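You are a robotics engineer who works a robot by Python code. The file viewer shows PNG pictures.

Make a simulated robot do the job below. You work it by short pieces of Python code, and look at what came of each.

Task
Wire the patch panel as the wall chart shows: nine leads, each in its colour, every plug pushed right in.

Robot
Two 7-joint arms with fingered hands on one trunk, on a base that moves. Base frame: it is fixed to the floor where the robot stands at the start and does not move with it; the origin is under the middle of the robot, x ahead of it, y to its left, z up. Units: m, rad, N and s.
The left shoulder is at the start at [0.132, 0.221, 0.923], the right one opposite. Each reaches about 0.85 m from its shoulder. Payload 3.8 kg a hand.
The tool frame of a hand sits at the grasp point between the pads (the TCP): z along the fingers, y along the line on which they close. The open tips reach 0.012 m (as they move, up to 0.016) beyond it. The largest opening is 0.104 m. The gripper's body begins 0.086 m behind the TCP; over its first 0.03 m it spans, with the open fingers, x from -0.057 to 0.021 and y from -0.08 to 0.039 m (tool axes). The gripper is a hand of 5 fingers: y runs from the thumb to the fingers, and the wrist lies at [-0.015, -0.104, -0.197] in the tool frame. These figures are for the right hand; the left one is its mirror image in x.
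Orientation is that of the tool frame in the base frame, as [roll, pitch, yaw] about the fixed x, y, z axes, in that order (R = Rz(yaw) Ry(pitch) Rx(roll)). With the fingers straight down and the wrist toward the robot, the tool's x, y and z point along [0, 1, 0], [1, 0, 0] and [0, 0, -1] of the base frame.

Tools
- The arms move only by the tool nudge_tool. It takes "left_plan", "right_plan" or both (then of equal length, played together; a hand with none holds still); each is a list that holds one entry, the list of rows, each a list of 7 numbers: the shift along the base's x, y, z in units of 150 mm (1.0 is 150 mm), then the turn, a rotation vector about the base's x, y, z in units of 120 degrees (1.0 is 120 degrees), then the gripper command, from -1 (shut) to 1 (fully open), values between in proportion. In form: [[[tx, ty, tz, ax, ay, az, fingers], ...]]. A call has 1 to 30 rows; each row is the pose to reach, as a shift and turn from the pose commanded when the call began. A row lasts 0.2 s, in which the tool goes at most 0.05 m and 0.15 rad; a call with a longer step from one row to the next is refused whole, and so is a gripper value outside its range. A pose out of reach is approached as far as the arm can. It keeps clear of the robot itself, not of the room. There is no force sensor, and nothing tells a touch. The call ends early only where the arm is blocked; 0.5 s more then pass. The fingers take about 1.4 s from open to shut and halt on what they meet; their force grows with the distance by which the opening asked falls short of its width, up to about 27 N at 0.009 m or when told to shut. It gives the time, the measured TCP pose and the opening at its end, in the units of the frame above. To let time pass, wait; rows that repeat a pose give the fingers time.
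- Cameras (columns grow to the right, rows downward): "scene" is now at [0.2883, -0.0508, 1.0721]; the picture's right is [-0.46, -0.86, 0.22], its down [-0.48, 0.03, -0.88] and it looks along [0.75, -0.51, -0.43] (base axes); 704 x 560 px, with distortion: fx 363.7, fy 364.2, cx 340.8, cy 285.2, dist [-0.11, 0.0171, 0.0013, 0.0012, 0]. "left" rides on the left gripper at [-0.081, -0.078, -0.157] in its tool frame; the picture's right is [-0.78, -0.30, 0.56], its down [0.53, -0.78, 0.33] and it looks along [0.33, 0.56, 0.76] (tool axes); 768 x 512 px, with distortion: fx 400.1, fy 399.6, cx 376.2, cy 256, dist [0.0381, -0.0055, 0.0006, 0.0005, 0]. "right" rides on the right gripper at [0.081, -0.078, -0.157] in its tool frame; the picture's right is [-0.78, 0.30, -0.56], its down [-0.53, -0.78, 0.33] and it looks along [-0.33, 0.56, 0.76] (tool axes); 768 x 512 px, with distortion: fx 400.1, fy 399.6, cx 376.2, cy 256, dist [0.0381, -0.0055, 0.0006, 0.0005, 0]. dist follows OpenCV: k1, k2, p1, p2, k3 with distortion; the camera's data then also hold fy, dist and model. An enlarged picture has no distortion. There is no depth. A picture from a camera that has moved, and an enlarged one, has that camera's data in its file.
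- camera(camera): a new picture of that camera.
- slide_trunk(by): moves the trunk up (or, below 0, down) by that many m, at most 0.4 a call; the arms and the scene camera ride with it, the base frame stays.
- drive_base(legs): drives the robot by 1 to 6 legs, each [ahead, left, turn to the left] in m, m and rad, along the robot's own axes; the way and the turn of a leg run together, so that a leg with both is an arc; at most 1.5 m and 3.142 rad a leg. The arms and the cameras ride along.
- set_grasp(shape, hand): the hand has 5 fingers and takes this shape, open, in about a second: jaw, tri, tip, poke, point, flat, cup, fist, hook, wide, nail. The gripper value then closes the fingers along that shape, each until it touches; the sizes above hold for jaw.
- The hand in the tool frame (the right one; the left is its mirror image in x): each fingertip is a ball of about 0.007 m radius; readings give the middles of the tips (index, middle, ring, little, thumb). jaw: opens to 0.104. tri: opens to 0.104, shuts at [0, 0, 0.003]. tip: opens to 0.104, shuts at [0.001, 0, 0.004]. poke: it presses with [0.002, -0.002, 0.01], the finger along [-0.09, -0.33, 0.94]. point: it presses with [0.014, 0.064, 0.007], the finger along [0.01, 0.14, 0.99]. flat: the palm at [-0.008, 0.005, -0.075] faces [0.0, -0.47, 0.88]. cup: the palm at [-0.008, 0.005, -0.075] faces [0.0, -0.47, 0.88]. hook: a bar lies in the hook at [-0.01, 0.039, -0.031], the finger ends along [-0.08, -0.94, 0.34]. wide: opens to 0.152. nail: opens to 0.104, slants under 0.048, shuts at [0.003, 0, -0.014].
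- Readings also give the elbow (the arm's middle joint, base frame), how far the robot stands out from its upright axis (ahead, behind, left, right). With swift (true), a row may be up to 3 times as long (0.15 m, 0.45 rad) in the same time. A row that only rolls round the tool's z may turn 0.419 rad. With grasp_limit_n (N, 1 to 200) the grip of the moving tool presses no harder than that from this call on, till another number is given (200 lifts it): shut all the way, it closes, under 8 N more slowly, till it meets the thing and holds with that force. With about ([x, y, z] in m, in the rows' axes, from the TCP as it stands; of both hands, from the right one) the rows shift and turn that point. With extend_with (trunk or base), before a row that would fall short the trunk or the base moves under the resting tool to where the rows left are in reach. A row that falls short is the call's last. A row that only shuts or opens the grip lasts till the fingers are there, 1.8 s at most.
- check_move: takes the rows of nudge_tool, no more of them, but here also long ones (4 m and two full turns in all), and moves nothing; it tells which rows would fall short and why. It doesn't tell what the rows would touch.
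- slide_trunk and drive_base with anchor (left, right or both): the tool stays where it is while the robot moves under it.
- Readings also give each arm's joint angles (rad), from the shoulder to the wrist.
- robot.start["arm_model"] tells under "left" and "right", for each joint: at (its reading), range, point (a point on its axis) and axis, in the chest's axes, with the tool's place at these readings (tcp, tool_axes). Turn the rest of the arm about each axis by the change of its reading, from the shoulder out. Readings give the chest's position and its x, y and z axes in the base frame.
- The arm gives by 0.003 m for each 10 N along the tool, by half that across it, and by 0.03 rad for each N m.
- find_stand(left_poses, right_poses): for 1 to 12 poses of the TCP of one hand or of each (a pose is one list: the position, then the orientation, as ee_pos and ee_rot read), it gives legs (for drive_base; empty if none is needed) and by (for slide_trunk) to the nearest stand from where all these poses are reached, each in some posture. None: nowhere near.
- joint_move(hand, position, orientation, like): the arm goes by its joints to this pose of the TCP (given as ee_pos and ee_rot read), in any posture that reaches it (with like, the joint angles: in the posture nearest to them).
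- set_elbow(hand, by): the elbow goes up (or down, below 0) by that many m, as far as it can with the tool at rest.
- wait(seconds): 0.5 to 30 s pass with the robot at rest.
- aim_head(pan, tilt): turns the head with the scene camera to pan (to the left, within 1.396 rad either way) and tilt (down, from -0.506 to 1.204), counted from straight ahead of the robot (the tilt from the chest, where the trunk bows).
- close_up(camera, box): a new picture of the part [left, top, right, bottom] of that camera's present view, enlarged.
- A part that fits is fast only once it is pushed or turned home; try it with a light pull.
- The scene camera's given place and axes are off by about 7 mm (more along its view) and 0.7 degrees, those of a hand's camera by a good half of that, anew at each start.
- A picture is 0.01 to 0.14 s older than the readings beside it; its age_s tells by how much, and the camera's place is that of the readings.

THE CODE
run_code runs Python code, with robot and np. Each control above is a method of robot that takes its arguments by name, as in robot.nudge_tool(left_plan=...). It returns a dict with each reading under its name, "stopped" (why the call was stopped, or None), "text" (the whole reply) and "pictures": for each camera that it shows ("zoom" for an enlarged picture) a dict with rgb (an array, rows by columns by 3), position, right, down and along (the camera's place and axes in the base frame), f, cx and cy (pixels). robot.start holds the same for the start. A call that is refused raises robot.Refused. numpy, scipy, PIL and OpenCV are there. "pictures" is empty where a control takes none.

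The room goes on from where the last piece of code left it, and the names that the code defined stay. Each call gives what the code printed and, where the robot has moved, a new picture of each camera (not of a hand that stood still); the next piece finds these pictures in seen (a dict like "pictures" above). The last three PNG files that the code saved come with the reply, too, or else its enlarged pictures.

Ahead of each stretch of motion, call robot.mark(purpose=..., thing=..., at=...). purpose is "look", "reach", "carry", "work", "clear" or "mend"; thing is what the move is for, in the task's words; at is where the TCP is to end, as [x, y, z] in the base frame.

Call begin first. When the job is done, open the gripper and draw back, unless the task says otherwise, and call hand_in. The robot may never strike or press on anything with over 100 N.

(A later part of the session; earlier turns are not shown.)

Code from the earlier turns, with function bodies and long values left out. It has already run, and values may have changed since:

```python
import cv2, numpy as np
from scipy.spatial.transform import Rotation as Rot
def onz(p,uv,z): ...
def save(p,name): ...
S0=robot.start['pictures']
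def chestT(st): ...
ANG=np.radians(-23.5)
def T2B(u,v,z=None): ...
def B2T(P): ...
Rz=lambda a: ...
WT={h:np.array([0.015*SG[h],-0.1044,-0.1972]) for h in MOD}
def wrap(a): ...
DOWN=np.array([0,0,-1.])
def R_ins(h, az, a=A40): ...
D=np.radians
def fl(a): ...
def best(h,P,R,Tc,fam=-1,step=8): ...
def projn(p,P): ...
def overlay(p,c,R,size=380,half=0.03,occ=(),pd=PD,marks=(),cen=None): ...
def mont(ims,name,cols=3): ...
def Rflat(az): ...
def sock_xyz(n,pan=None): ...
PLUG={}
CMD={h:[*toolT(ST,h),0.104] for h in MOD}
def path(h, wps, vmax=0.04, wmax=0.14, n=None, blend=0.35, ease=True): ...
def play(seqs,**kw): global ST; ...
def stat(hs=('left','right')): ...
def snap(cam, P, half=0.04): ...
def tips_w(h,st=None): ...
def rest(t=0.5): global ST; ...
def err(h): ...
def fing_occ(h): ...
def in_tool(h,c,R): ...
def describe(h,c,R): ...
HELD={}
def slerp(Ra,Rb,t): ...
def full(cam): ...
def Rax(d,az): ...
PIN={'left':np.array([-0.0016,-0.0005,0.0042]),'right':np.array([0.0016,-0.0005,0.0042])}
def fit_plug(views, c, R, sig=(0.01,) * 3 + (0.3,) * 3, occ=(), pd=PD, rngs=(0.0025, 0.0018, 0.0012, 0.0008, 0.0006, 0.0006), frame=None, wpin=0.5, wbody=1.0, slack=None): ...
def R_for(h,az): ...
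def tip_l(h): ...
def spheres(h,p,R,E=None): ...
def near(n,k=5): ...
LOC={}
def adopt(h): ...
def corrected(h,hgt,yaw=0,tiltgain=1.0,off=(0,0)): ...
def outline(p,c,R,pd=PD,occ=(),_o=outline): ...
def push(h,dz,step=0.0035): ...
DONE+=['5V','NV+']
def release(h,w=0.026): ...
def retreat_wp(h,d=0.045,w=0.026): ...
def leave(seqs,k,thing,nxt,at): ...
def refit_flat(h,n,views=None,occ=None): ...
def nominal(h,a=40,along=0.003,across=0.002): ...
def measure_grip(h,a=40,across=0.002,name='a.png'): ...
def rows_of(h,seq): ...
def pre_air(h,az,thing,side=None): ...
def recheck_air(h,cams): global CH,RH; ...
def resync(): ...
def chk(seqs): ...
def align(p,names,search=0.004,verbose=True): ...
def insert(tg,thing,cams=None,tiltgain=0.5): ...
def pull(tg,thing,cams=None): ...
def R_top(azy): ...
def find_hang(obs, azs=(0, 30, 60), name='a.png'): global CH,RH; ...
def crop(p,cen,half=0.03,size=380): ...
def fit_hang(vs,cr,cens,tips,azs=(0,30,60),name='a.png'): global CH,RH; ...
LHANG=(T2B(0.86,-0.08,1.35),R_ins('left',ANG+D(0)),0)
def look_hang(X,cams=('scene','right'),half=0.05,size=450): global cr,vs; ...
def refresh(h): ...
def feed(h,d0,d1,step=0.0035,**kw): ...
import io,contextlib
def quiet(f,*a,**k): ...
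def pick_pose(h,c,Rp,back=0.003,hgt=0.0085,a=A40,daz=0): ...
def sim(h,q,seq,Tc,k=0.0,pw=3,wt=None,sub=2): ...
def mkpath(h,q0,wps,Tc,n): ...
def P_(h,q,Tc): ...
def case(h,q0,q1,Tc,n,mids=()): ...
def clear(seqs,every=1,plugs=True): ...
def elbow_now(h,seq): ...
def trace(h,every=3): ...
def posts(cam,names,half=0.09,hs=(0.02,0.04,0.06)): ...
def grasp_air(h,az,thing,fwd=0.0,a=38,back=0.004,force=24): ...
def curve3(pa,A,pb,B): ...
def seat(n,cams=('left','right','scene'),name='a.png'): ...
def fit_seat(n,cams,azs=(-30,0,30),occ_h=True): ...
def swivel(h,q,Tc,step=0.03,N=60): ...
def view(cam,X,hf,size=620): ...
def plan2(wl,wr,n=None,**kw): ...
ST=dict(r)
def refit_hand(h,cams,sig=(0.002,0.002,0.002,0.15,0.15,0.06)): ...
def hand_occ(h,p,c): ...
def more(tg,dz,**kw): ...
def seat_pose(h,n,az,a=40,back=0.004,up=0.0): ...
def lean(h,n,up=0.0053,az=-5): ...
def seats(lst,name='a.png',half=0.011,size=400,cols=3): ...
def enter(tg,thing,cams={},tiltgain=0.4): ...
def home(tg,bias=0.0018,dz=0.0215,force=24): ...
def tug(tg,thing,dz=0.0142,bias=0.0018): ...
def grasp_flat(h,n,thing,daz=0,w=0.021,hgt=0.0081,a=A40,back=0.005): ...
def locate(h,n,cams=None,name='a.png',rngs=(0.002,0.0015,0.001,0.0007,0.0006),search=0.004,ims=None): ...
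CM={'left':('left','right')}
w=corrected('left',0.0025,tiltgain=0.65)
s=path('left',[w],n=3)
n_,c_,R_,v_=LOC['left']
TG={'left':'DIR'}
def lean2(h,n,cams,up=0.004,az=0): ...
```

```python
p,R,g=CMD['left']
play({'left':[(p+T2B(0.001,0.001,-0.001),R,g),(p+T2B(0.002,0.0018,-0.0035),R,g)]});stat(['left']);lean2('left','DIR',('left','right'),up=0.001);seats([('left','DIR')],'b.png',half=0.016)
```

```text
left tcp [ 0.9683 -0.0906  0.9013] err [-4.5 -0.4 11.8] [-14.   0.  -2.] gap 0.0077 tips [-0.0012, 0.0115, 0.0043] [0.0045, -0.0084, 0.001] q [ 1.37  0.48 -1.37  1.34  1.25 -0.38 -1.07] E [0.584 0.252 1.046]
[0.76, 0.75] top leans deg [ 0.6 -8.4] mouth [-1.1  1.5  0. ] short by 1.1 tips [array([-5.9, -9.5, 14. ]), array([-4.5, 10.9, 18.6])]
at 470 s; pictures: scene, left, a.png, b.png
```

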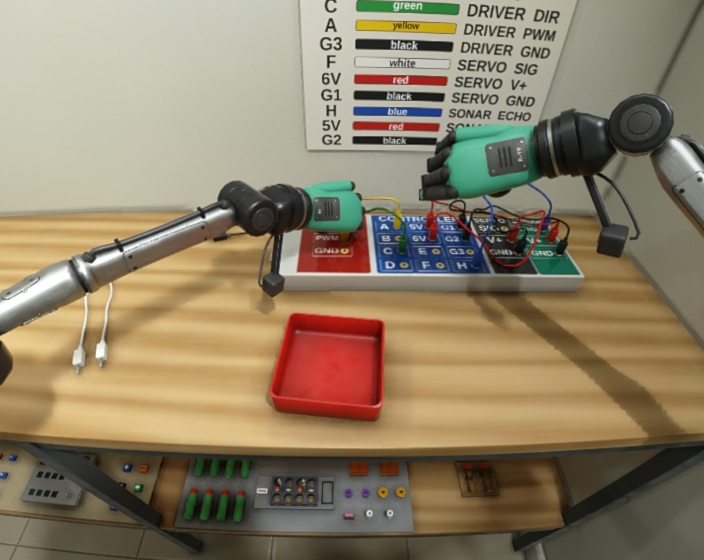

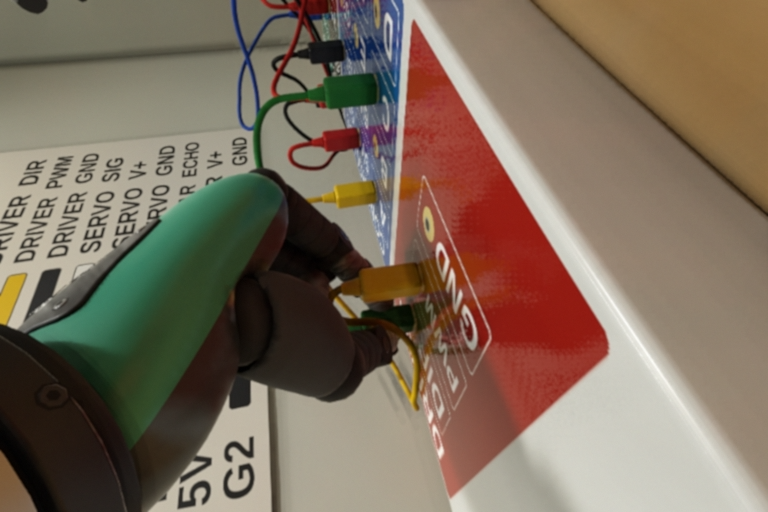

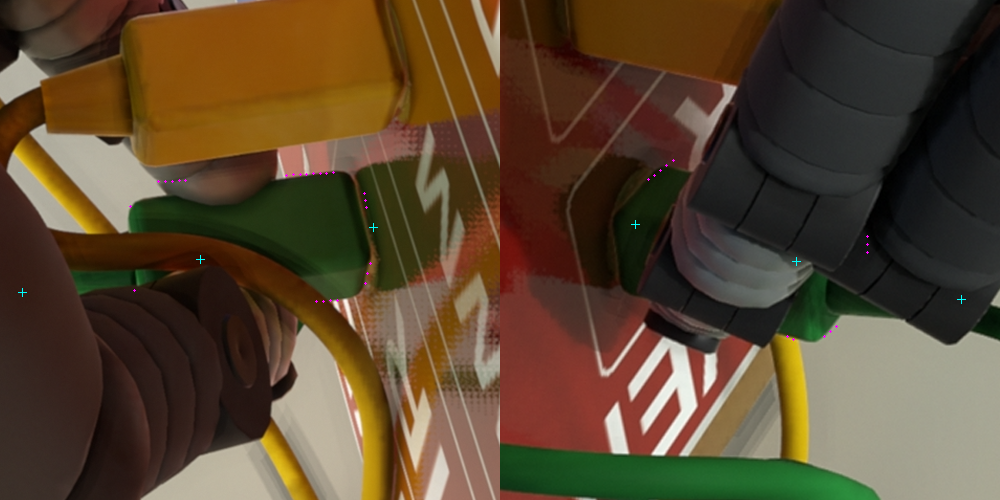

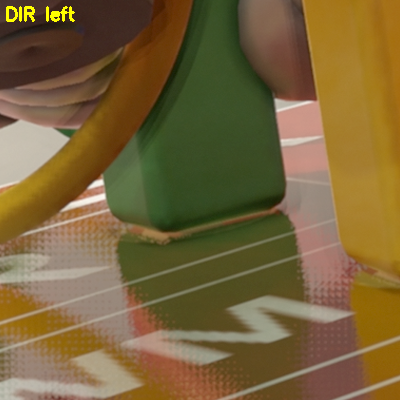

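```python
p,R,g=CMD['left'];d=T2B(-0.002,-0.003,0.016)
robot.mark(purpose='work',thing='green lead: light pull at DRIVER DIR',at=fl(p+d))
play({'left':[(p+d*k/3,R,g) for k in (1,2,3)]});stat(['left']);seats([('left','DIR'),('right','DIR')],'a.png',cols=2);DONE.append('DIR')
s=path('left',[retreat_wp('left',0.05,0.022),(T2B(0.86,-0.04,1.03),R_ins('left',ANG+D(-15)),0.03,0.025)])
if clear({'left':s}) and chk({'left':s}):
    robot.mark(purpose='clear',thing='green lead at DRIVER DIR',at=fl(s[-1][0]));play({'left':release('left',0.022)+s});rest();stat()
    seats([('left','DIR'),('right','DIR'),('left','PWM'),('right','PWM')],'b.png',cols=2)
save(S0['scene'],'c.png');print(robot.start.get('stands out'))
```

```text
left tcp [ 0.9699 -0.0919  0.9054] err [-0.6 -0.2 -0.1] [3. 5. 2.] gap 0.0063 tips [-0.0019, 0.0114, 0.0044] [0.0009, -0.0092, 0.0018] q [ 1.38  0.48 -1.37  1.35  1.23 -0.41 -1.03] E [0.586 0.251 1.045]
clear: [('l:tray', 0.021, 0, 'cam'), ('l:p:PWM', 0.007, 0, 'idx1'), ('l:p:DIR', 0.018, 0, 'idx1')]
left tcp [ 0.8605 -0.0402  1.03  ] err [ 0.4 -0.4  0. ] [-3.  0.  2.] gap 0.0284 tips [0.0009, 0.0217, 0.0035] [0.0, -0.0223, 0.0028] q [ 1.54  0.85 -1.24  1.83  1.61 -0.75 -1.23] E [0.537 0.343 1.104]
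right tcp [ 0.8645 -0.2198  1.0194] err [-0.3  0.4 -0.6] [-1. -2. -6.] gap 0.0298 tips [0.0003, 0.0219, 0.0035] [-0.0003, -0.0228, 0.0027] q [ 1.03  0.86 -0.59  1.81  1.59 -1.07 -1.51] E [ 0.499 -0.51   1.02 ]
[0.673, 0.323, 0.292, 0.54]
at 474 s; pictures: scene, left, a.png, b.png, c.png
```

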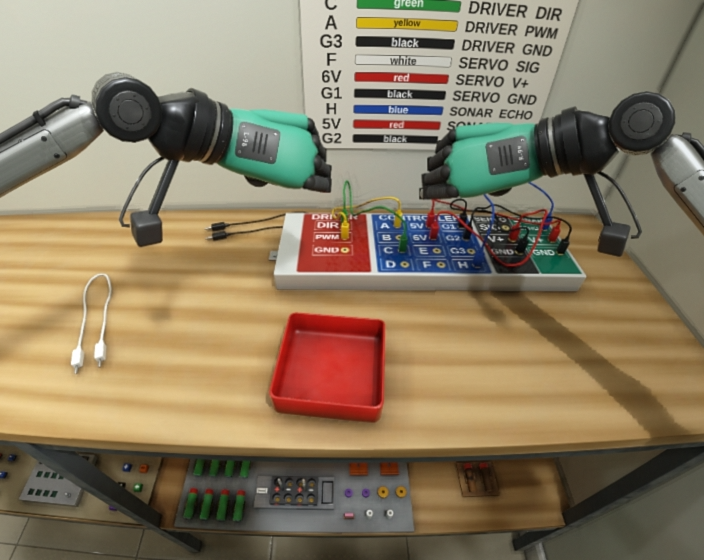

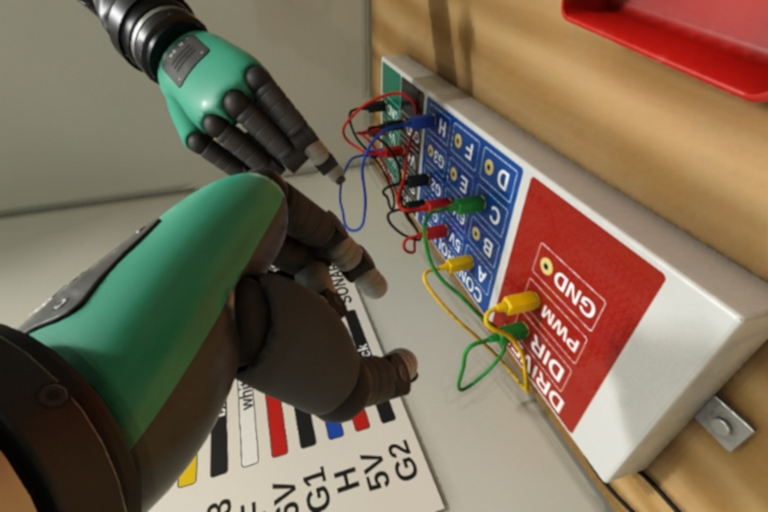

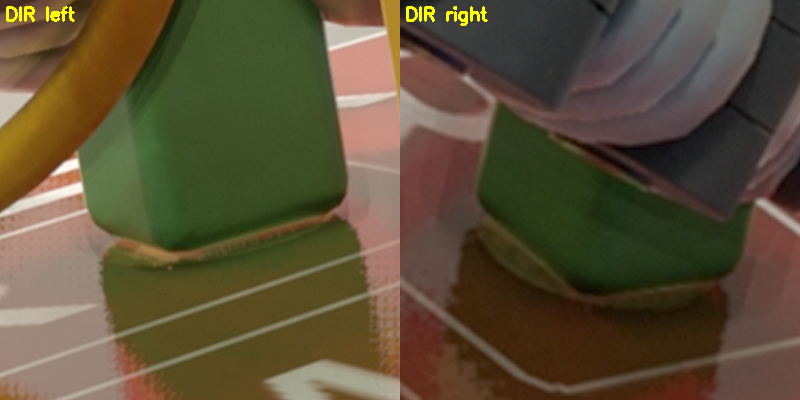

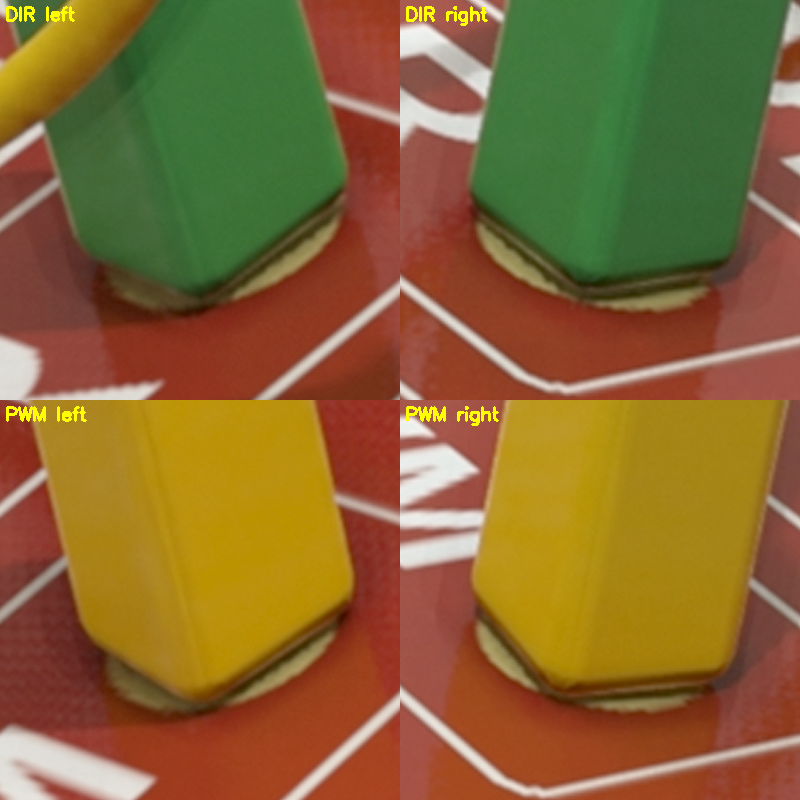

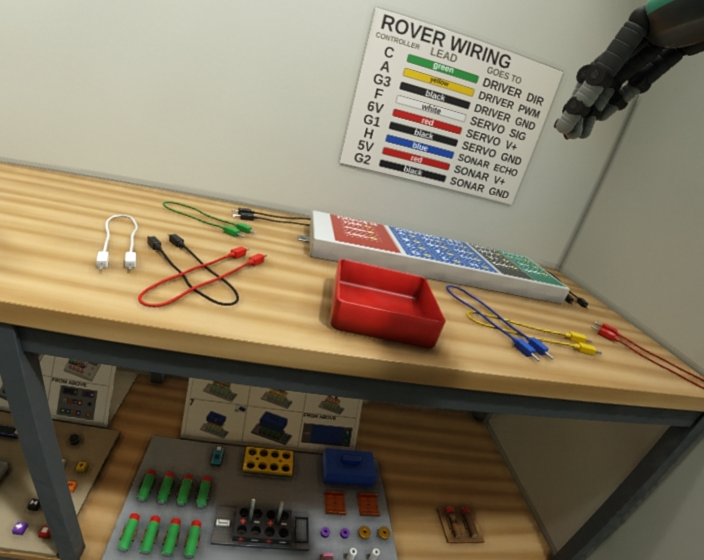

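```python
Tc=chestT(ST)
zs=snap('scene',PLUG['k2b'][0],0.05);mont(refit_flat('left','k2b',views=[zs],occ=[])+refit_flat('left','k2a',views=[zs],occ=[]),'a.png')
def tilt_pick(h,n,t,a=40,back=0.004,hgt=0.0085):
    P,R=pick_pose(h,*PLUG[n],a=D(a),back=back,hgt=hgt);ax=PLUG[n][1][:,2];g=P+R@PIN[h]
    Q=max([Rot.from_rotvec(ax*D(t)*s).as_matrix() for s in (1,-1)],key=lambda Q:-B2T(Q@R@WT[h])[0]);R=Q@R;return g-R@PIN[h],R
def ev(h,P,R,T):
    b=best(h,P,R,T,step=10);return b and (b[1],round(float(b[3]),2),round(float(b[5]),3))
for dv in (0.1,0.15,0.2):
  for dz in (0,-0.07):
    T=Tc.copy();T[:3,3]+=T2B(0,dv,dz)
    o=[('pick',t,ev('right',*tilt_pick('right','k2b',t),T)) for t in (0,6,12)]
    o+=[(n,ev(h,*seat_pose(h,n,az),T)) for h,n,az in (('right','G3',0),('left','DGND',0),('left','F',0),('right','SIG',0))]+[('wa',ev('left',*pick_pose('left',*PLUG['wa']),T))]
    print(dv,dz,o)
```

```text
k2b [0.9852 0.141  0.8551] moved [-0.2 -0.5 -0. ] az 108.5 [0.76]
k2a [1.0156 0.1504 0.8551] moved [ 0.2 -0.1 -0. ] az 107.6 [0.74]
0.1 0 [('pick', 0, None), ('pick', 6, None), ('pick', 12, (34, 0.23, 0.622)), ('G3', (54, 0.99, 0.491)), ('DGND', (64, 0.66, 0.502)), ('F', (64, 0.21, 0.562)), ('SIG', (34, 0.75, 0.59)), ('wa', (74, 0.38, 0.53))]
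0.1 -0.07 [('pick', 0, None), ('pick', 6, (44, 0.28, 0.62)), ('pick', 12, (44, 0.37, 0.608)), ('G3', (54, 0.93, 0.483)), ('DGND', (64, 0.65, 0.495)), ('F', (74, 0.23, 0.555)), ('SIG', (44, 0.76, 0.584)), ('wa', (74, 0.33, 0.517))]
0.15 0 [('pick', 0, None), ('pick', 6, (34, 0.33, 0.62)), ('pick', 12, (44, 0.44, 0.611)), ('G3', (44, 0.84, 0.514)), ('DGND', (64, 0.51, 0.527)), ('F', None), ('SIG', (24, 0.44, 0.616)), ('wa', (74, 0.48, 0.514))]
0.15 -0.07 [('pick', 0, (44, 0.29, 0.621)), ('pick', 6, (44, 0.45, 0.608)), ('pick', 12, (44, 0.51, 0.597)), ('G3', (54, 0.87, 0.506)), ('DGND', (74, 0.54, 0.52)), ('F', (74, 0.01, 0.591)), ('SIG', (34, 0.56, 0.61)), ('wa', (74, 0.43, 0.501))]
0.2 0 [('pick', 0, None), ('pick', 6, (44, 0.5, 0.613)), ('pick', 12, (44, 0.56, 0.604)), ('G3', (44, 0.77, 0.54)), ('DGND', (64, 0.34, 0.555)), ('F', None), ('SIG', None), ('wa', (64, 0.47, 0.503))]
0.2 -0.07 [('pick', 0, (44, 0.49, 0.613)), ('pick', 6, (44, 0.56, 0.601)), ('pick', 12, (44, 0.61, 0.59)), ('G3', (44, 0.71, 0.533)), ('DGND', (74, 0.37, 0.548)), ('F', None), ('SIG', None), ('wa', (64, 0.42, 0.489))]
at 474 s; pictures: a.png
```

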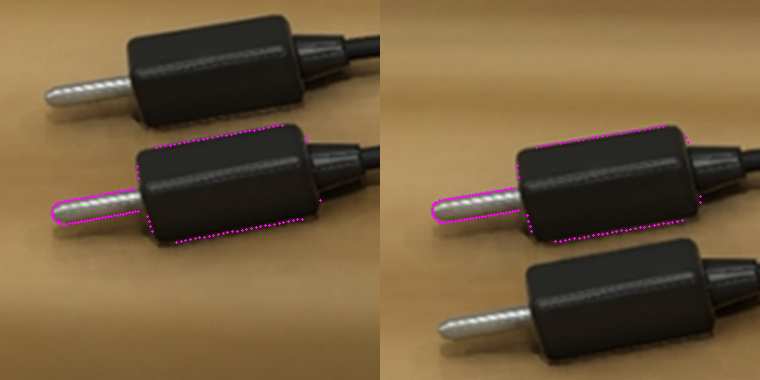

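```python
bx,by,bh=ST['robot x, y, heading'];B0=np.array([bx,by,0]);print(B2T(B0),np.degrees(bh-ANG))
def standT(dv,th,dz,du=0):
    T=Tc.copy();Q=Rz(D(th));T[:3,:3]=Q@Tc[:3,:3];T[:3,3]=B0+Q@(Tc[:3,3]-B0)+T2B(du,dv,dz);return T
for dv,th in ((0.03,20),(0.06,15),(0.06,20),(0.09,12),(0.09,16),(0.12,10)):
  for dz in (0,):
    T=standT(dv,th,dz)
    o=[('pick',ev('right',*tilt_pick('right','k2b',0),T))]
    o+=[(n,ev(h,*seat_pose(h,n,az),T)) for h,n,az in (('right','G3',0),('left','DGND',-5),('left','F',-12),('right','SIG',0))]+[('wa',ev('left',*pick_pose('left',*PLUG['wa']),T))]
    o+=[('LH',ev('left',*LHANG[:2],T)),('RH',ev('right',T2B(0.86,-0.05,1.35),R_ins('right',ANG),T))]
    print(dv,th,dz,o)
```

```text
[ 0.2755 -0.0819  0.    ] 0.295209297201659
0.03 20 0 [('pick', (54, 0.74, 0.589)), ('G3', (44, 0.62, 0.411)), ('DGND', (64, 0.36, 0.555)), ('F', None), ('SIG', (44, 0.84, 0.509)), ('wa', None), ('LH', (74, 0.13, 0.61)), ('RH', (64, 0.53, 0.487))]
0.06 15 0 [('pick', (44, 0.61, 0.598)), ('G3', (54, 0.72, 0.434)), ('DGND', (64, 0.41, 0.546)), ('F', (64, 0.01, 0.589)), ('SIG', (44, 0.83, 0.534)), ('wa', (64, 0.17, 0.596)), ('LH', (74, 0.18, 0.604)), ('RH', (64, 0.56, 0.495))]
0.06 20 0 [('pick', (54, 0.82, 0.579)), ('G3', (44, 0.67, 0.424)), ('DGND', (64, 0.27, 0.564)), ('F', None), ('SIG', (44, 0.81, 0.525)), ('wa', (64, 0.13, 0.615)), ('LH', (74, 0.01, 0.619)), ('RH', (54, 0.43, 0.483))]
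0.09 12 0 [('pick', (44, 0.6, 0.6)), ('G3', (54, 0.81, 0.454)), ('DGND', (64, 0.4, 0.546)), ('F', None), ('SIG', (44, 0.8, 0.555)), ('wa', (64, 0.24, 0.574)), ('LH', (74, 0.16, 0.605)), ('RH', (64, 0.59, 0.5))]
0.09 16 0 [('pick', (54, 0.78, 0.585)), ('G3', (44, 0.77, 0.446)), ('DGND', (64, 0.29, 0.56)), ('F', None), ('SIG', (44, 0.78, 0.548)), ('wa', (64, 0.22, 0.589)), ('LH', (74, 0.03, 0.617)), ('RH', (54, 0.46, 0.49))]
0.12 10 0 [('pick', (44, 0.61, 0.6)), ('G3', (54, 0.91, 0.473)), ('DGND', (64, 0.36, 0.551)), ('F', None), ('SIG', (34, 0.69, 0.576)), ('wa', (64, 0.3, 0.558)), ('LH', (84, 0.13, 0.61)), ('RH', (54, 0.49, 0.503))]
at 474 s; pictures: none, as the robot has not moved
```

```python
for dv,th,dz in ((0.05,12,0),(0.05,12,-0.06),(0.03,13,-0.06),(0.07,9,-0.06),(0.09,6,-0.06),(0.02,14,0),(0.0,16,-0.06)):
    T=standT(dv,th,dz)
    o=[('pick',t,ev('right',*tilt_pick('right','k2b',t),T)) for t in (0,4)]
    o+=[(n,ev(h,*seat_pose(h,n,az),T)) for h,n,az in (('left','F',-12),('left','F',-22),('right','SIG',0))]+[('wa',ev('left',*pick_pose('left',*PLUG['wa']),T)),('wb',ev('left',*pick_pose('left',*PLUG['wb']),T))]
    o+=[('LH',ev('left',T2B(0.82,-0.02,1.35),LHANG[1],T))]
    print(dv,th,dz,o)
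```

```text
0.05 12 0 [('pick', 0, (44, 0.47, 0.612)), ('pick', 4, (44, 0.52, 0.605)), ('F', (64, 0.13, 0.574)), ('F', (64, 0.13, 0.585)), ('SIG', (44, 0.85, 0.535)), ('wa', (64, 0.16, 0.589)), ('wb', (64, 0.2, 0.589)), ('LH', (74, 0.57, 0.548))]
0.05 12 -0.06 [('pick', 0, (54, 0.57, 0.603)), ('pick', 4, (54, 0.61, 0.594)), ('F', (74, 0.15, 0.568)), ('F', (64, 0.13, 0.579)), ('SIG', (44, 0.79, 0.529)), ('wa', (64, 0.12, 0.579)), ('wb', (64, 0.16, 0.579)), ('LH', (74, 0.44, 0.589))]
0.03 13 -0.06 [('pick', 0, (54, 0.53, 0.606)), ('pick', 4, (54, 0.58, 0.597)), ('F', (74, 0.2, 0.561)), ('F', (64, 0.18, 0.573)), ('SIG', (44, 0.81, 0.517)), ('wa', (64, 0.07, 0.591)), ('wb', (64, 0.12, 0.59)), ('LH', (74, 0.47, 0.588))]
0.07 9 -0.06 [('pick', 0, (54, 0.51, 0.608)), ('pick', 4, (54, 0.56, 0.599)), ('F', (74, 0.16, 0.569)), ('F', (64, 0.15, 0.579)), ('SIG', (44, 0.78, 0.546)), ('wa', (74, 0.24, 0.56)), ('wb', (64, 0.21, 0.561)), ('LH', (74, 0.46, 0.585))]
0.09 6 -0.06 [('pick', 0, (44, 0.42, 0.613)), ('pick', 4, (54, 0.51, 0.605)), ('F', (74, 0.17, 0.571)), ('F', (64, 0.16, 0.58)), ('SIG', (44, 0.76, 0.563)), ('wa', (74, 0.3, 0.542)), ('wb', (64, 0.26, 0.544)), ('LH', (74, 0.47, 0.581))]
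0.02 14 0 [('pick', 0, (44, 0.44, 0.616)), ('pick', 4, (44, 0.49, 0.608)), ('F', (64, 0.19, 0.565)), ('F', (64, 0.18, 0.578)), ('SIG', (44, 0.88, 0.517)), ('wa', (64, 0.09, 0.609)), ('wb', (64, 0.13, 0.607)), ('LH', (74, 0.6, 0.548))]
0.0 16 -0.06 [('pick', 0, (54, 0.54, 0.606)), ('pick', 4, (54, 0.59, 0.597)), ('F', (74, 0.22, 0.556)), ('F', (64, 0.19, 0.57)), ('SIG', (54, 0.94, 0.497)), ('wa', (74, 0.02, 0.615)), ('wb', (64, 0.03, 0.613)), ('LH', (64, 0.42, 0.592))]
at 474 s; pictures: none, as the robot has not moved
```

```python
def regcheck(cams=('scene',),names=('DGND','D','B','F','E','G3','SIG')):
    for cam in cams:
        out=[]
        for n in names:
            if n in DONE: continue
            X=sock_xyz(n);p=full(cam);u=projn(p,X)[0];H,W=p['rgb'].shape[:2]
            if (X-p['position'])@p['along']<0.05 or u.min()<15 or u[0]>W-15 or u[1]>H-15: continue
            z=snap(cam,X,0.03);b=io.StringIO()
            with contextlib.redirect_stdout(b): q=align(z,[n],0.008)
            if q is not None: out.append((n,np.round(B2T(onz(z,projn(q,X)[0],X[2])-X)[:2]*1000,1).tolist(),b.getvalue().strip()[-6:-2]))
        print(cam,out)
regcheck()
robot.mark(purpose='reach',thing='black lead',at=fl(pick_pose('right',*PLUG['k2b'])[0]))
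r=robot.drive_base(legs=[[0.006,0.057,0.209]]);ST=dict(r);print(r['stopped']);rest();resync();stat()
bx,by,bh=ST['robot x, y, heading'];print(B2T(np.array([bx,by,0])),np.degrees(bh-ANG));regcheck(('scene','left','right'))
```

```text
scene [('DGND', [0.1, -0.3], '0.59'), ('D', [0.2, -0.5], '0.85'), ('B', [0.2, -0.3], '0.51'), ('F', [0.1, -0.4], '0.83'), ('E', [0.0, -0.5], '0.87'), ('G3', [0.2, -0.6], '0.85'), ('SIG', [0.1, -0.7], ' 0.7')]
None
left tcp [0.8379 0.1392 1.0313] err [0. 0. 0.] [0. 0. 0.] gap 0.0289 tips [0.0009, 0.0217, 0.0035] [0.0, -0.0223, 0.0028] q [ 1.54  0.85 -1.24  1.83  1.61 -0.75 -1.23] E [0.447 0.446 1.102]
right tcp [ 0.8803 -0.0359  1.0207] err [0. 0. 0.] [0. 0. 0.] gap 0.0299 tips [0.0003, 0.0219, 0.0035] [-0.0003, -0.0228, 0.0027] q [ 1.03  0.86 -0.59  1.81  1.59 -1.07 -1.51] E [ 0.585 -0.402  1.022]
[ 0.2712 -0.0216  0.    ] 12.1554356564097
scene [('DGND', [0.5, -0.5], '0.61'), ('D', [0.5, -0.5], '0.85'), ('B', [0.4, -0.4], '0.84'), ('F', [0.4, -0.6], '0.86'), ('E', [0.4, -0.6], '0.87'), ('G3', [0.4, -0.6], '0.85'), ('SIG', [0.4, -0.7], ' 0.7')]
left [('DGND', [1.5, -2.3], '0.56'), ('D', [1.4, -3.1], '0.83'), ('B', [2.1, -3.3], '0.84'), ('F', [1.5, -3.7], '0.84'), ('E', [1.8, -3.8], '0.85'), ('G3', [1.9, -4.4], '0.85'), ('SIG', [2.6, -6.1], '0.32')]
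right [('DGND', [-1.4, 0.1], '0.43')]
at 476 s; pictures: scene, right, left, 1677_zoom.png, 1680_zoom.png, 1683_zoom.png
```

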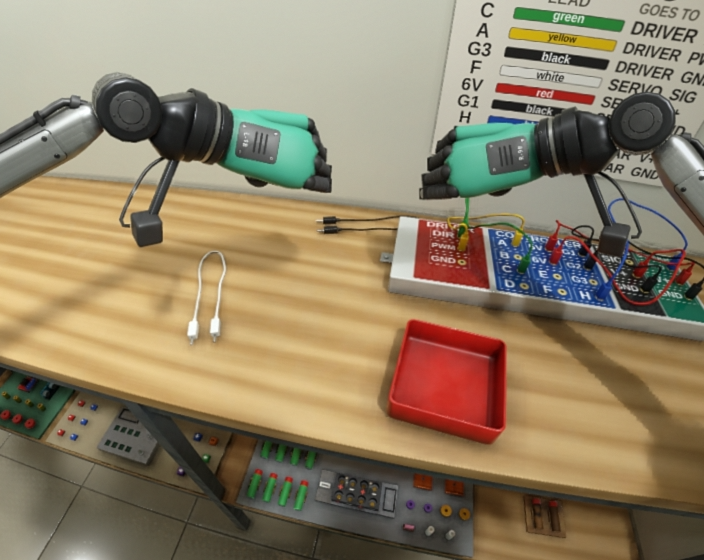

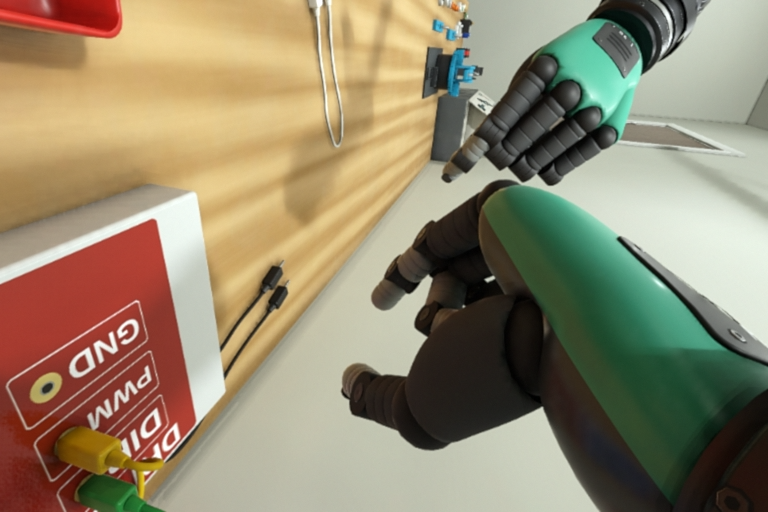

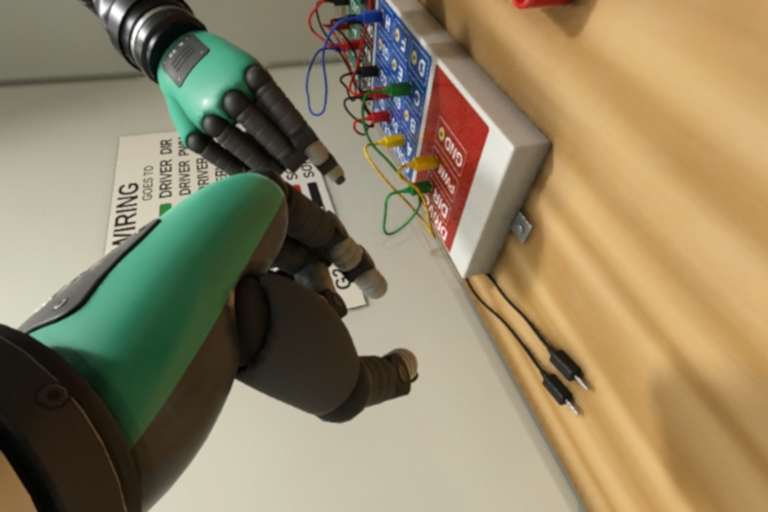

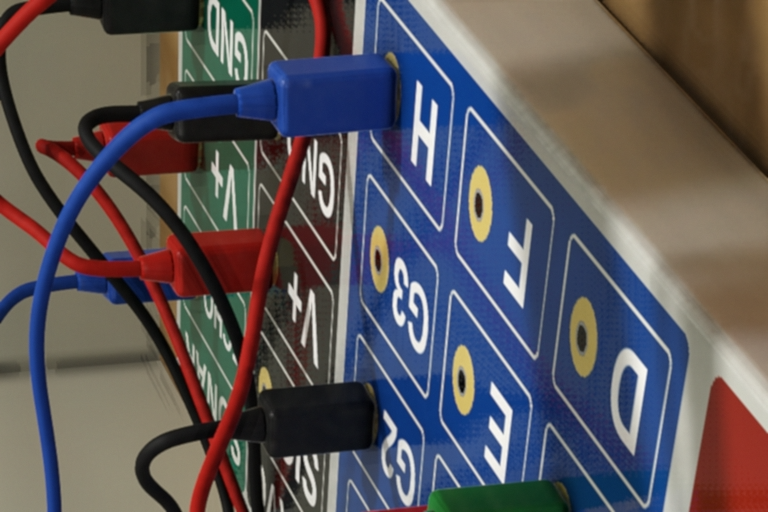

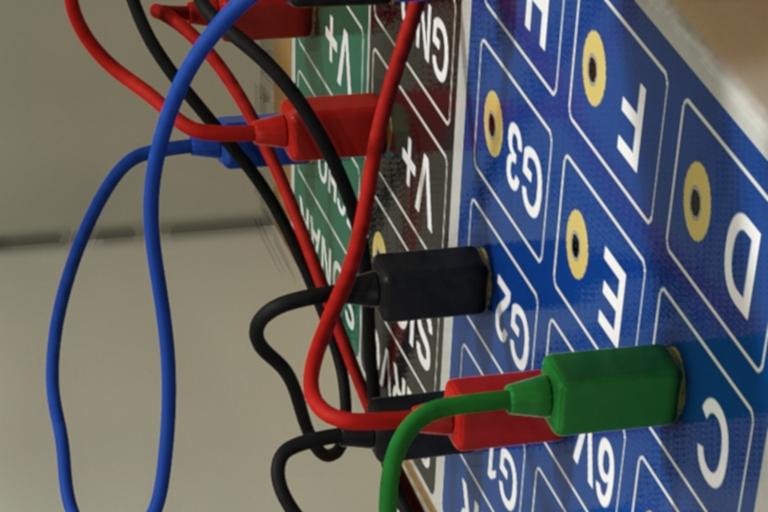

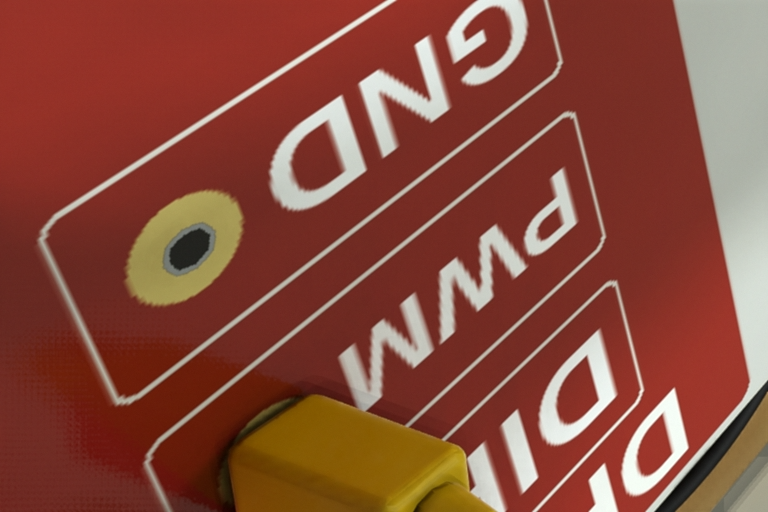

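```python
Pg,Rg=tilt_pick('right','k2b',4,hgt=0.0092);pr_,Rr_,_=CMD['right']
wr=[(T2B(0.925,0.05,0.99),slerp(Rr_,Rg,0.55),0.026),(Pg-0.04*Rg[:,2],Rg,0.026)]
wl=[(T2B(0.78,0.29,1.09),R_ins('left',ANG+D(-5)),0.034,0.02)]
S=plan2(wl,wr);trace('right');trace('left')
s2=S['right']+[(Pg,Rg,0.021)];print(clear({'right':s2,'left':S['left']}),chk({'right':s2,'left':S['left']}))
```

```text
clear: []
rows 17 span [0.18, 0.19, 0.2, 0.21, 0.22, 0.25, 0.28, 0.32, 0.34] ok True
right [(55, [0.59, -0.38, 1.02]), (53, [0.61, -0.36, 1.01]), (51, [0.62, -0.33, 1.01]), (48, [0.63, -0.29, 1.0]), (44, [0.63, -0.25, 1.0]), (40, [0.64, -0.21, 1.01])] [ 1.22  0.2  -0.7   0.82  1.2  -0.84  0.27]
left [(78, [0.43, 0.45, 1.1]), (77, [0.42, 0.46, 1.1]), (76, [0.4, 0.47, 1.11]), (75, [0.38, 0.48, 1.11]), (74, [0.36, 0.48, 1.11]), (74, [0.35, 0.49, 1.11])] [ 1.45  1.2  -0.96  1.81  2.05 -1.02 -1.66]
clear: [('r:reach', 0.019, 17, ''), ('r:table', 0.012, 17, 'little'), ('r:panel', 0.014, 17, 'palm2')]
True True
at 476 s; pictures: scene
```

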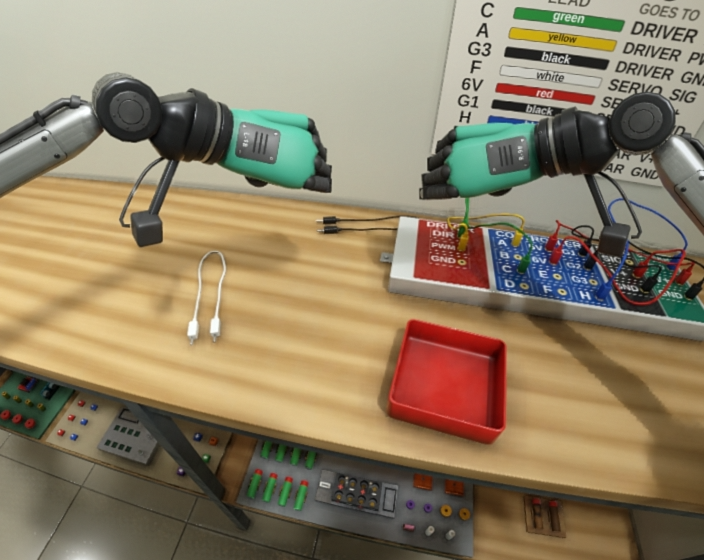

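```python
wl=[(T2B(0.815,0.22,1.09),R_ins('left',ANG+D(-5)),0.034,0.02)]
S=plan2(wl,wr)
if plan2.ok:
    robot.mark(purpose='reach',thing='black lead',at=fl(Pg));play(S);rest();stat()
    mont(refit_flat('right','k2b'),'a.png')
```

```text
clear: []
rows 17 span [0.18, 0.18, 0.18, 0.18, 0.18, 0.2, 0.23, 0.26, 0.29] ok True
left tcp [0.8139 0.2203 1.0909] err [-0.9  0.7  0.9] [-2. -2.  4.] gap 0.0318 tips [-0.0008, 0.023, 0.0037] [0.0002, -0.0241, 0.003] q [ 1.55  1.01 -1.07  1.79  1.89 -0.94 -1.48] E [0.402 0.472 1.11 ]
right tcp [0.9939 0.1108 0.8899] err [ 0.4  0.6 -0.9] [ 2.  2. -2.] gap 0.026 tips [0.0008, 0.0201, 0.0038] [-0.0004, -0.0215, 0.0028] q [ 1.21  0.19 -0.67  0.81  1.18 -0.85  0.26] E [ 0.638 -0.206  1.009]
k2b [0.9873 0.1417 0.8551] moved [ 2.   0.7 -0. ] az 111.7 [0.57]
at 482 s; pictures: scene, right, left, a.png
```

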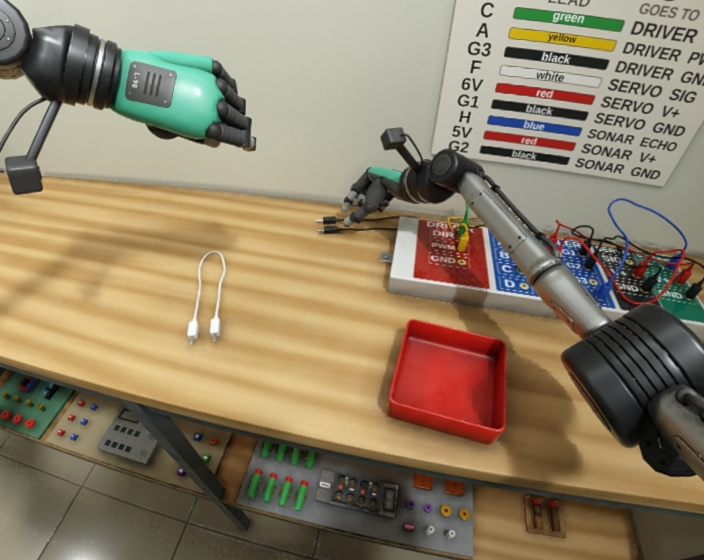

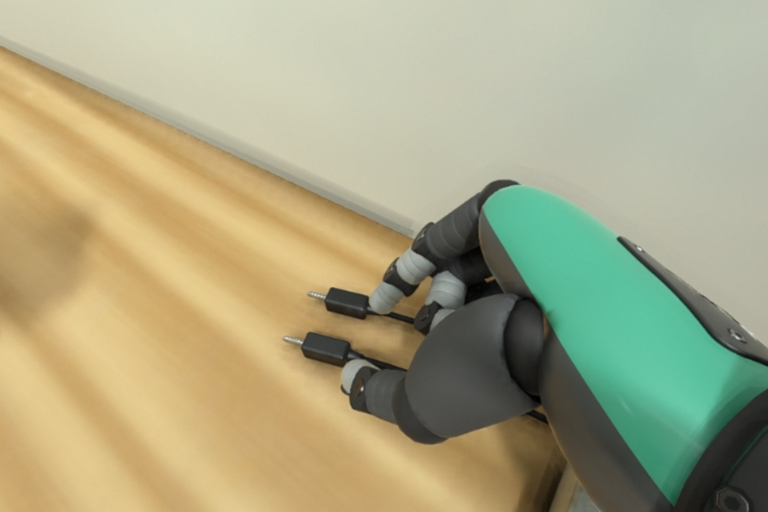

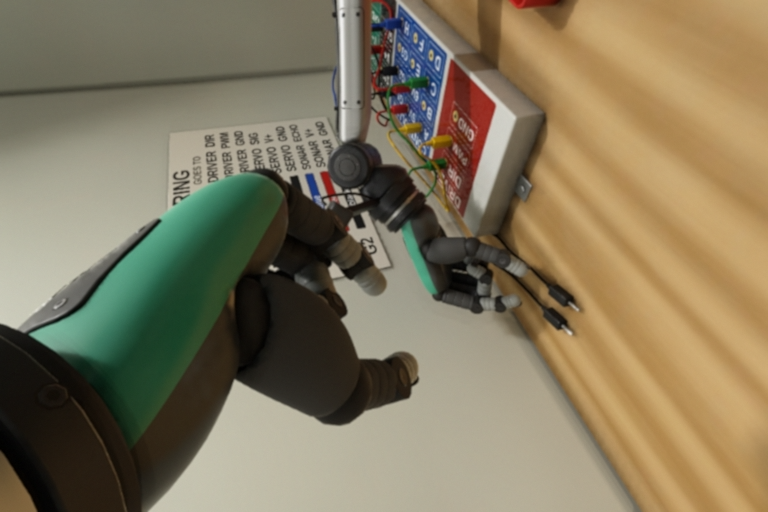

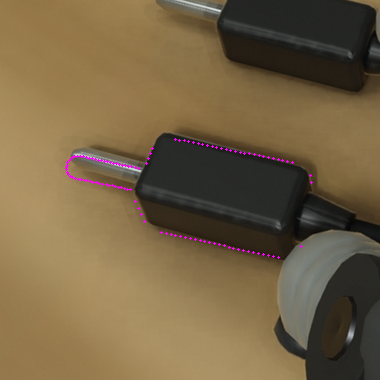

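```python
c,_=PLUG['k2b'];z=snap('right',c,0.035);occ=[(P,P,0.009) for P in tips_w('right')]+fing_occ('right')
c2,R2,inl=fit_plug([z],c+T2B(0.0007,0.0002,0),Rflat(ANG+D(108)),(0.001,0.001,1e-5,0.01,1e-4,1e-4),occ=occ,rngs=(0.001,0.0007,0.0006));PLUG['k2b']=(c2,R2)
print(B2T(c2),inl,np.degrees(wrap(np.arctan2(R2[1,2],R2[0,2])-ANG)));mont([overlay(z,c2,R2,occ=occ)],'b.png')
Pg,Rg=tilt_pick('right','k2b',4,hgt=0.0092,back=0.0035);Pc=Pg-err('right')*[0.6,0.6,0.3]
s=path('right',[(Pc,Rg,0.02)],vmax=0.014)
if clear({'right':s}) and chk({'right':s}):
    robot.mark(purpose='reach',thing='black lead',at=fl(Pg))
    play({'right':s+[(Pc,Rg,0.02),(Pc,Rg,0.0)]},grasp_limit_n=19);rest();stat(['right']);measure_grip('right')
```

```text
[0.9874 0.1418 0.8551] [0.79] 108.16246834301735
clear: [('r:reach', 0.018, 3, ''), ('r:table', 0.012, 3, 'little'), ('r:panel', 0.014, 2, 'palm2')]
right tcp [0.9901 0.1367 0.8614] err [0.8 0.5 0.9] [-1. -6. -3.] gap 0.0147 tips [0.0013, 0.0101, 0.0021] [0.0018, -0.0106, 0.0018] q [ 1.2   0.11 -0.68  0.71  1.16 -0.76  0.22] E [ 0.631 -0.187  1.003]
in tool c [0.3 0.1 7. ] a 40.6 side 0.7 roll -0.4 tip [20.8  0.4 24.5]
 inl [0.76] pinch [ 1.6 -0.3  2. ] along 2.3 across 4.6
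at 484 s; pictures: scene, right, b.png, a.png
```

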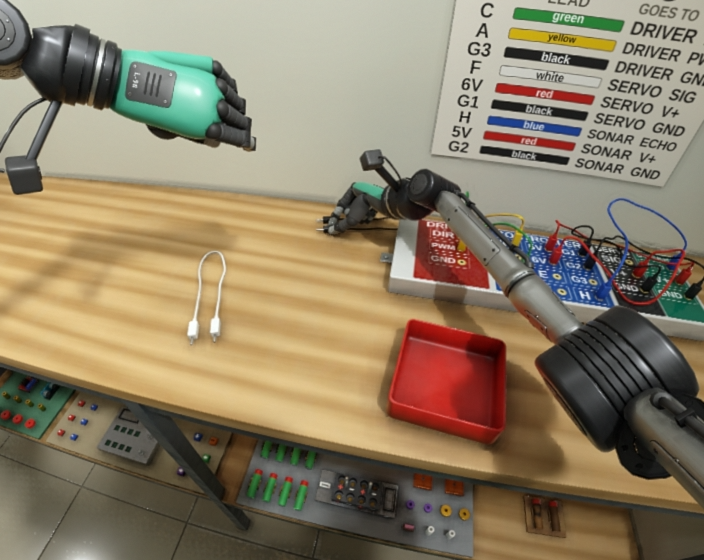

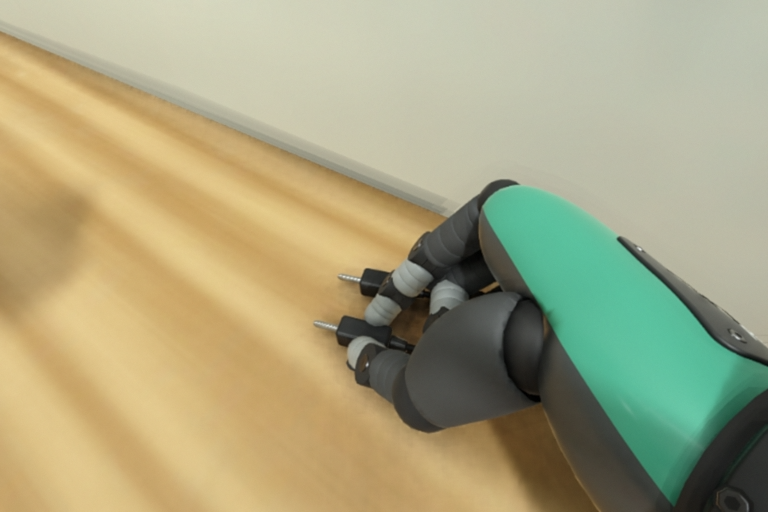

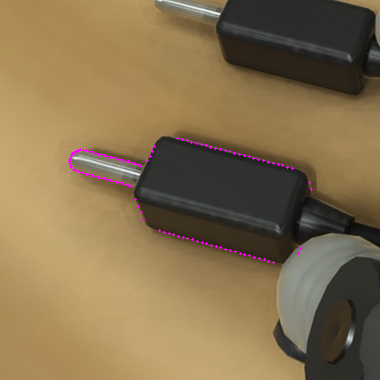

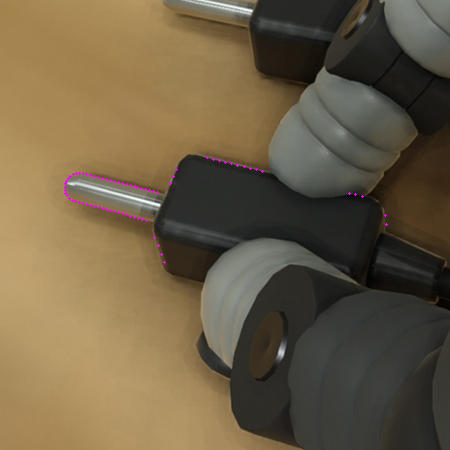

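```python
T=tips_w('right');print([np.round(B2T(t-PLUG['k2b'][0])*1000,1) for t in (T[0],T[-1])])
save(snap('left',PLUG['k2b'][0],0.028),'a.png');save(snap('scene',PLUG['k2b'][0],0.035),'b.png')
```

```text
[array([11.6,  0.3,  6.3]), array([-8.2, -5.9,  5.3])]
at 484 s; pictures: a.png, b.png
```

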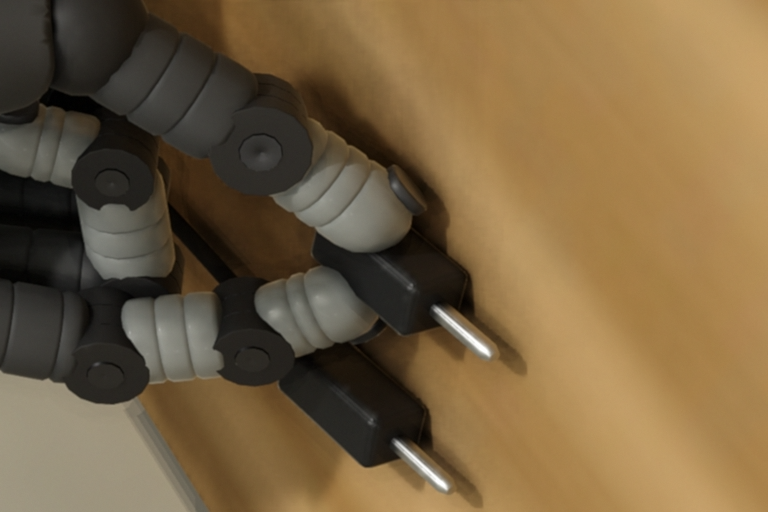

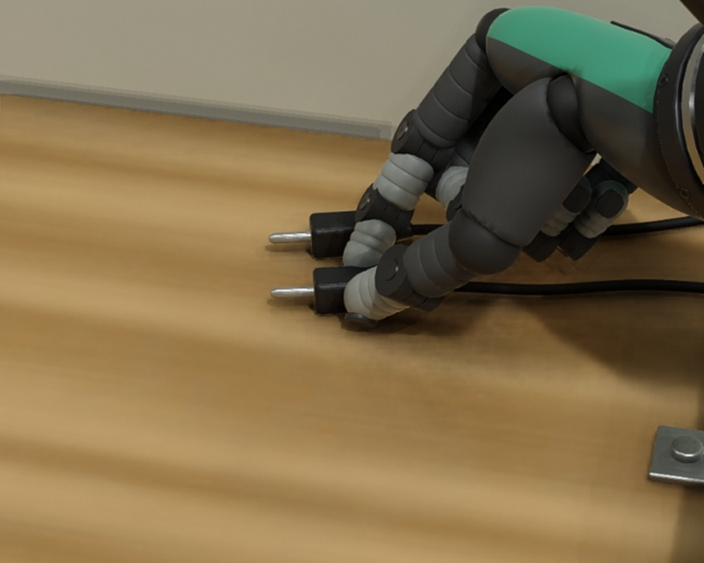

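```python
p,R,g=CMD['right'];p2=p+T2B(-0.0008,0,-0.0024)
robot.mark(purpose='mend',thing='black lead: take the plug lower',at=fl(p2))
play({'right':[(p,R,0.019),(p2,R,0.019),(p2,R,0.0)]},grasp_limit_n=19);rest();stat(['right']);measure_grip('right')
T=tips_w('right');print([np.round(B2T(t-PLUG['k2b'][0])*1000,1) for t in (T[0],T[-1])]);save(snap('left',PLUG['k2b'][0],0.028),'b.png')
```

```text
right tcp [0.9878 0.1362 0.8607] err [-0.7  0.6  2.6] [-0. -8. -3.] gap 0.0138 tips [0.0012, 0.0115, 0.0029] [0.0027, -0.0105, 0.0009] q [ 1.2   0.11 -0.68  0.72  1.16 -0.76  0.22] E [ 0.632 -0.187  1.001]
in tool c [4.  0.9 3.3] a 39.6 side -3.2 roll -1.4 tip [24.8 -0.7 20.5]
 inl [0.65] pinch [2.  0.5 1.9] along 2.4 across -0.2
[array([10.5,  0.6,  5. ]), array([-10.5,  -6.4,   5.8])]
at 487 s; pictures: scene, a.png, b.png
```

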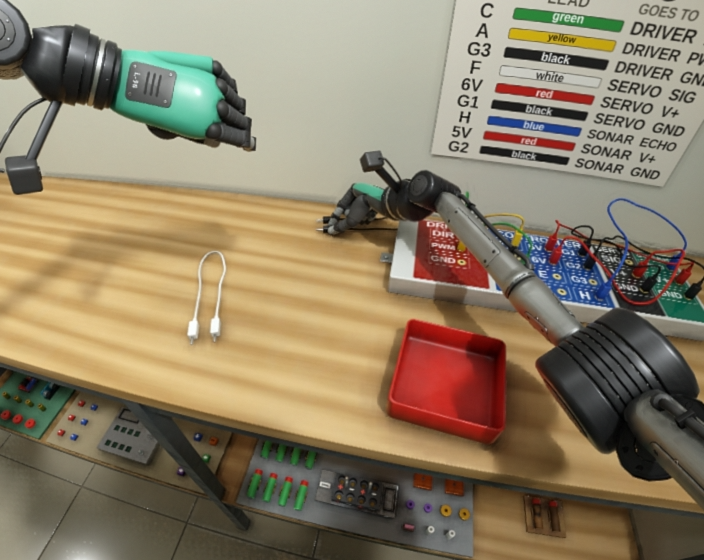

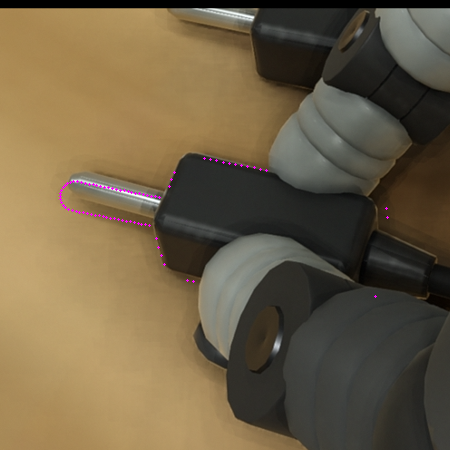

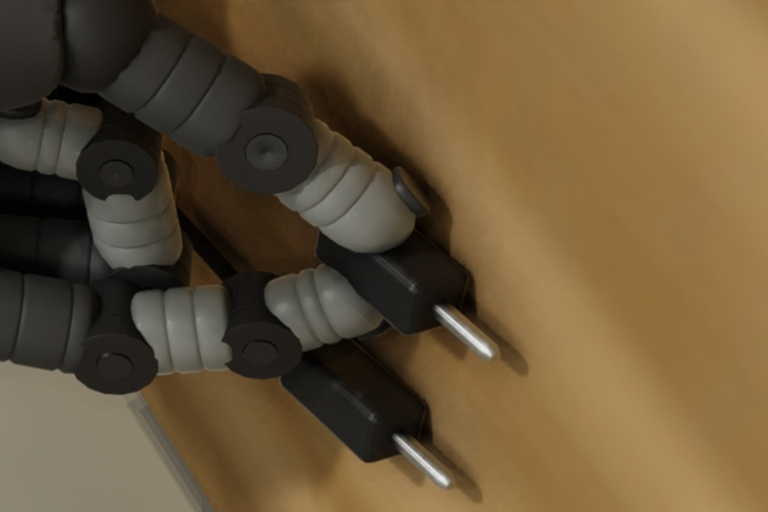

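```python
c0,R0_=PLUG['k2b'];z=snap('right',c0,0.03);occ=hand_occ('right',z,c0)
c,R,inl=fit_plug([z],c0,R0_,(0.0015,0.0015,0.0005,0.04,0.04,0.04),occ=occ,rngs=(0.0015,0.001,0.0007));print(inl);describe('right',c,R);HELD['right']=in_tool('right',c,R)
pr_,Rr_,_=CMD['right'];Rh=R_ins('right',ANG+D(8));RHG=T2B(0.85,0.03,1.35)
wr1=[(pr_+T2B(-0.002,0.002,0.047),slerp(Rr_,Rh,0.05),0.0,0.02),(T2B(0.975,0.125,1.05),slerp(Rr_,Rh,0.5),0.0),(T2B(0.935,0.105,1.22),slerp(Rr_,Rh,0.9),0.0,0.035),(T2B(0.88,0.06,1.32),Rh,0.0,0.025),(RHG,Rh,0.0,0.015)]
sr=path('right',wr1);S={'right':sr};print(len(sr),clear(S),chk(S));trace('right')
robot.mark(purpose='carry',thing='black lead',at=fl(RHG))
play({'right':sr[:3]});stat(['right']);mont(refit_hand('right',['right','left']),'a.png')
```

```text
[0.59]
in tool c [1.9 3.4 9. ] a 40.8 side -2.6 roll 5.3 tip [22.3  2.2 26.6]
clear: [('r:reach', 0.019, 0, ''), ('r:table', 0.021, 0, 'little'), ('r:panel', 0.021, 0, 'palm2')]
24 True True
right [(40, [0.64, -0.2, 1.02]), (45, [0.65, -0.21, 1.04]), (49, [0.66, -0.22, 1.08]), (53, [0.66, -0.23, 1.12]), (56, [0.66, -0.23, 1.16]), (56, [0.66, -0.25, 1.19]), (55, [0.65, -0.26, 1.21]), (54, [0.65, -0.27, 1.22])] [ 1.98  0.42 -0.76  1.36  1.34 -1.51 -0.87]
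right tcp [0.9856 0.1375 0.9072] err [-0.3  0.8 -1.2] [ 2.  1. -3.] gap 0.0141 tips [0.0008, 0.0117, 0.003] [0.0021, -0.0109, 0.0021] q [ 1.25  0.17 -0.75  0.85  1.14 -0.83  0.26] E [ 0.64  -0.2    1.019]
in tool c [2.7 2.7 8.7] a 40.1 side -1.4 roll 0.3 tip [23.4  2.  26.1]
[0.96, 0.72]
at 488 s; pictures: scene, right, a.png
```

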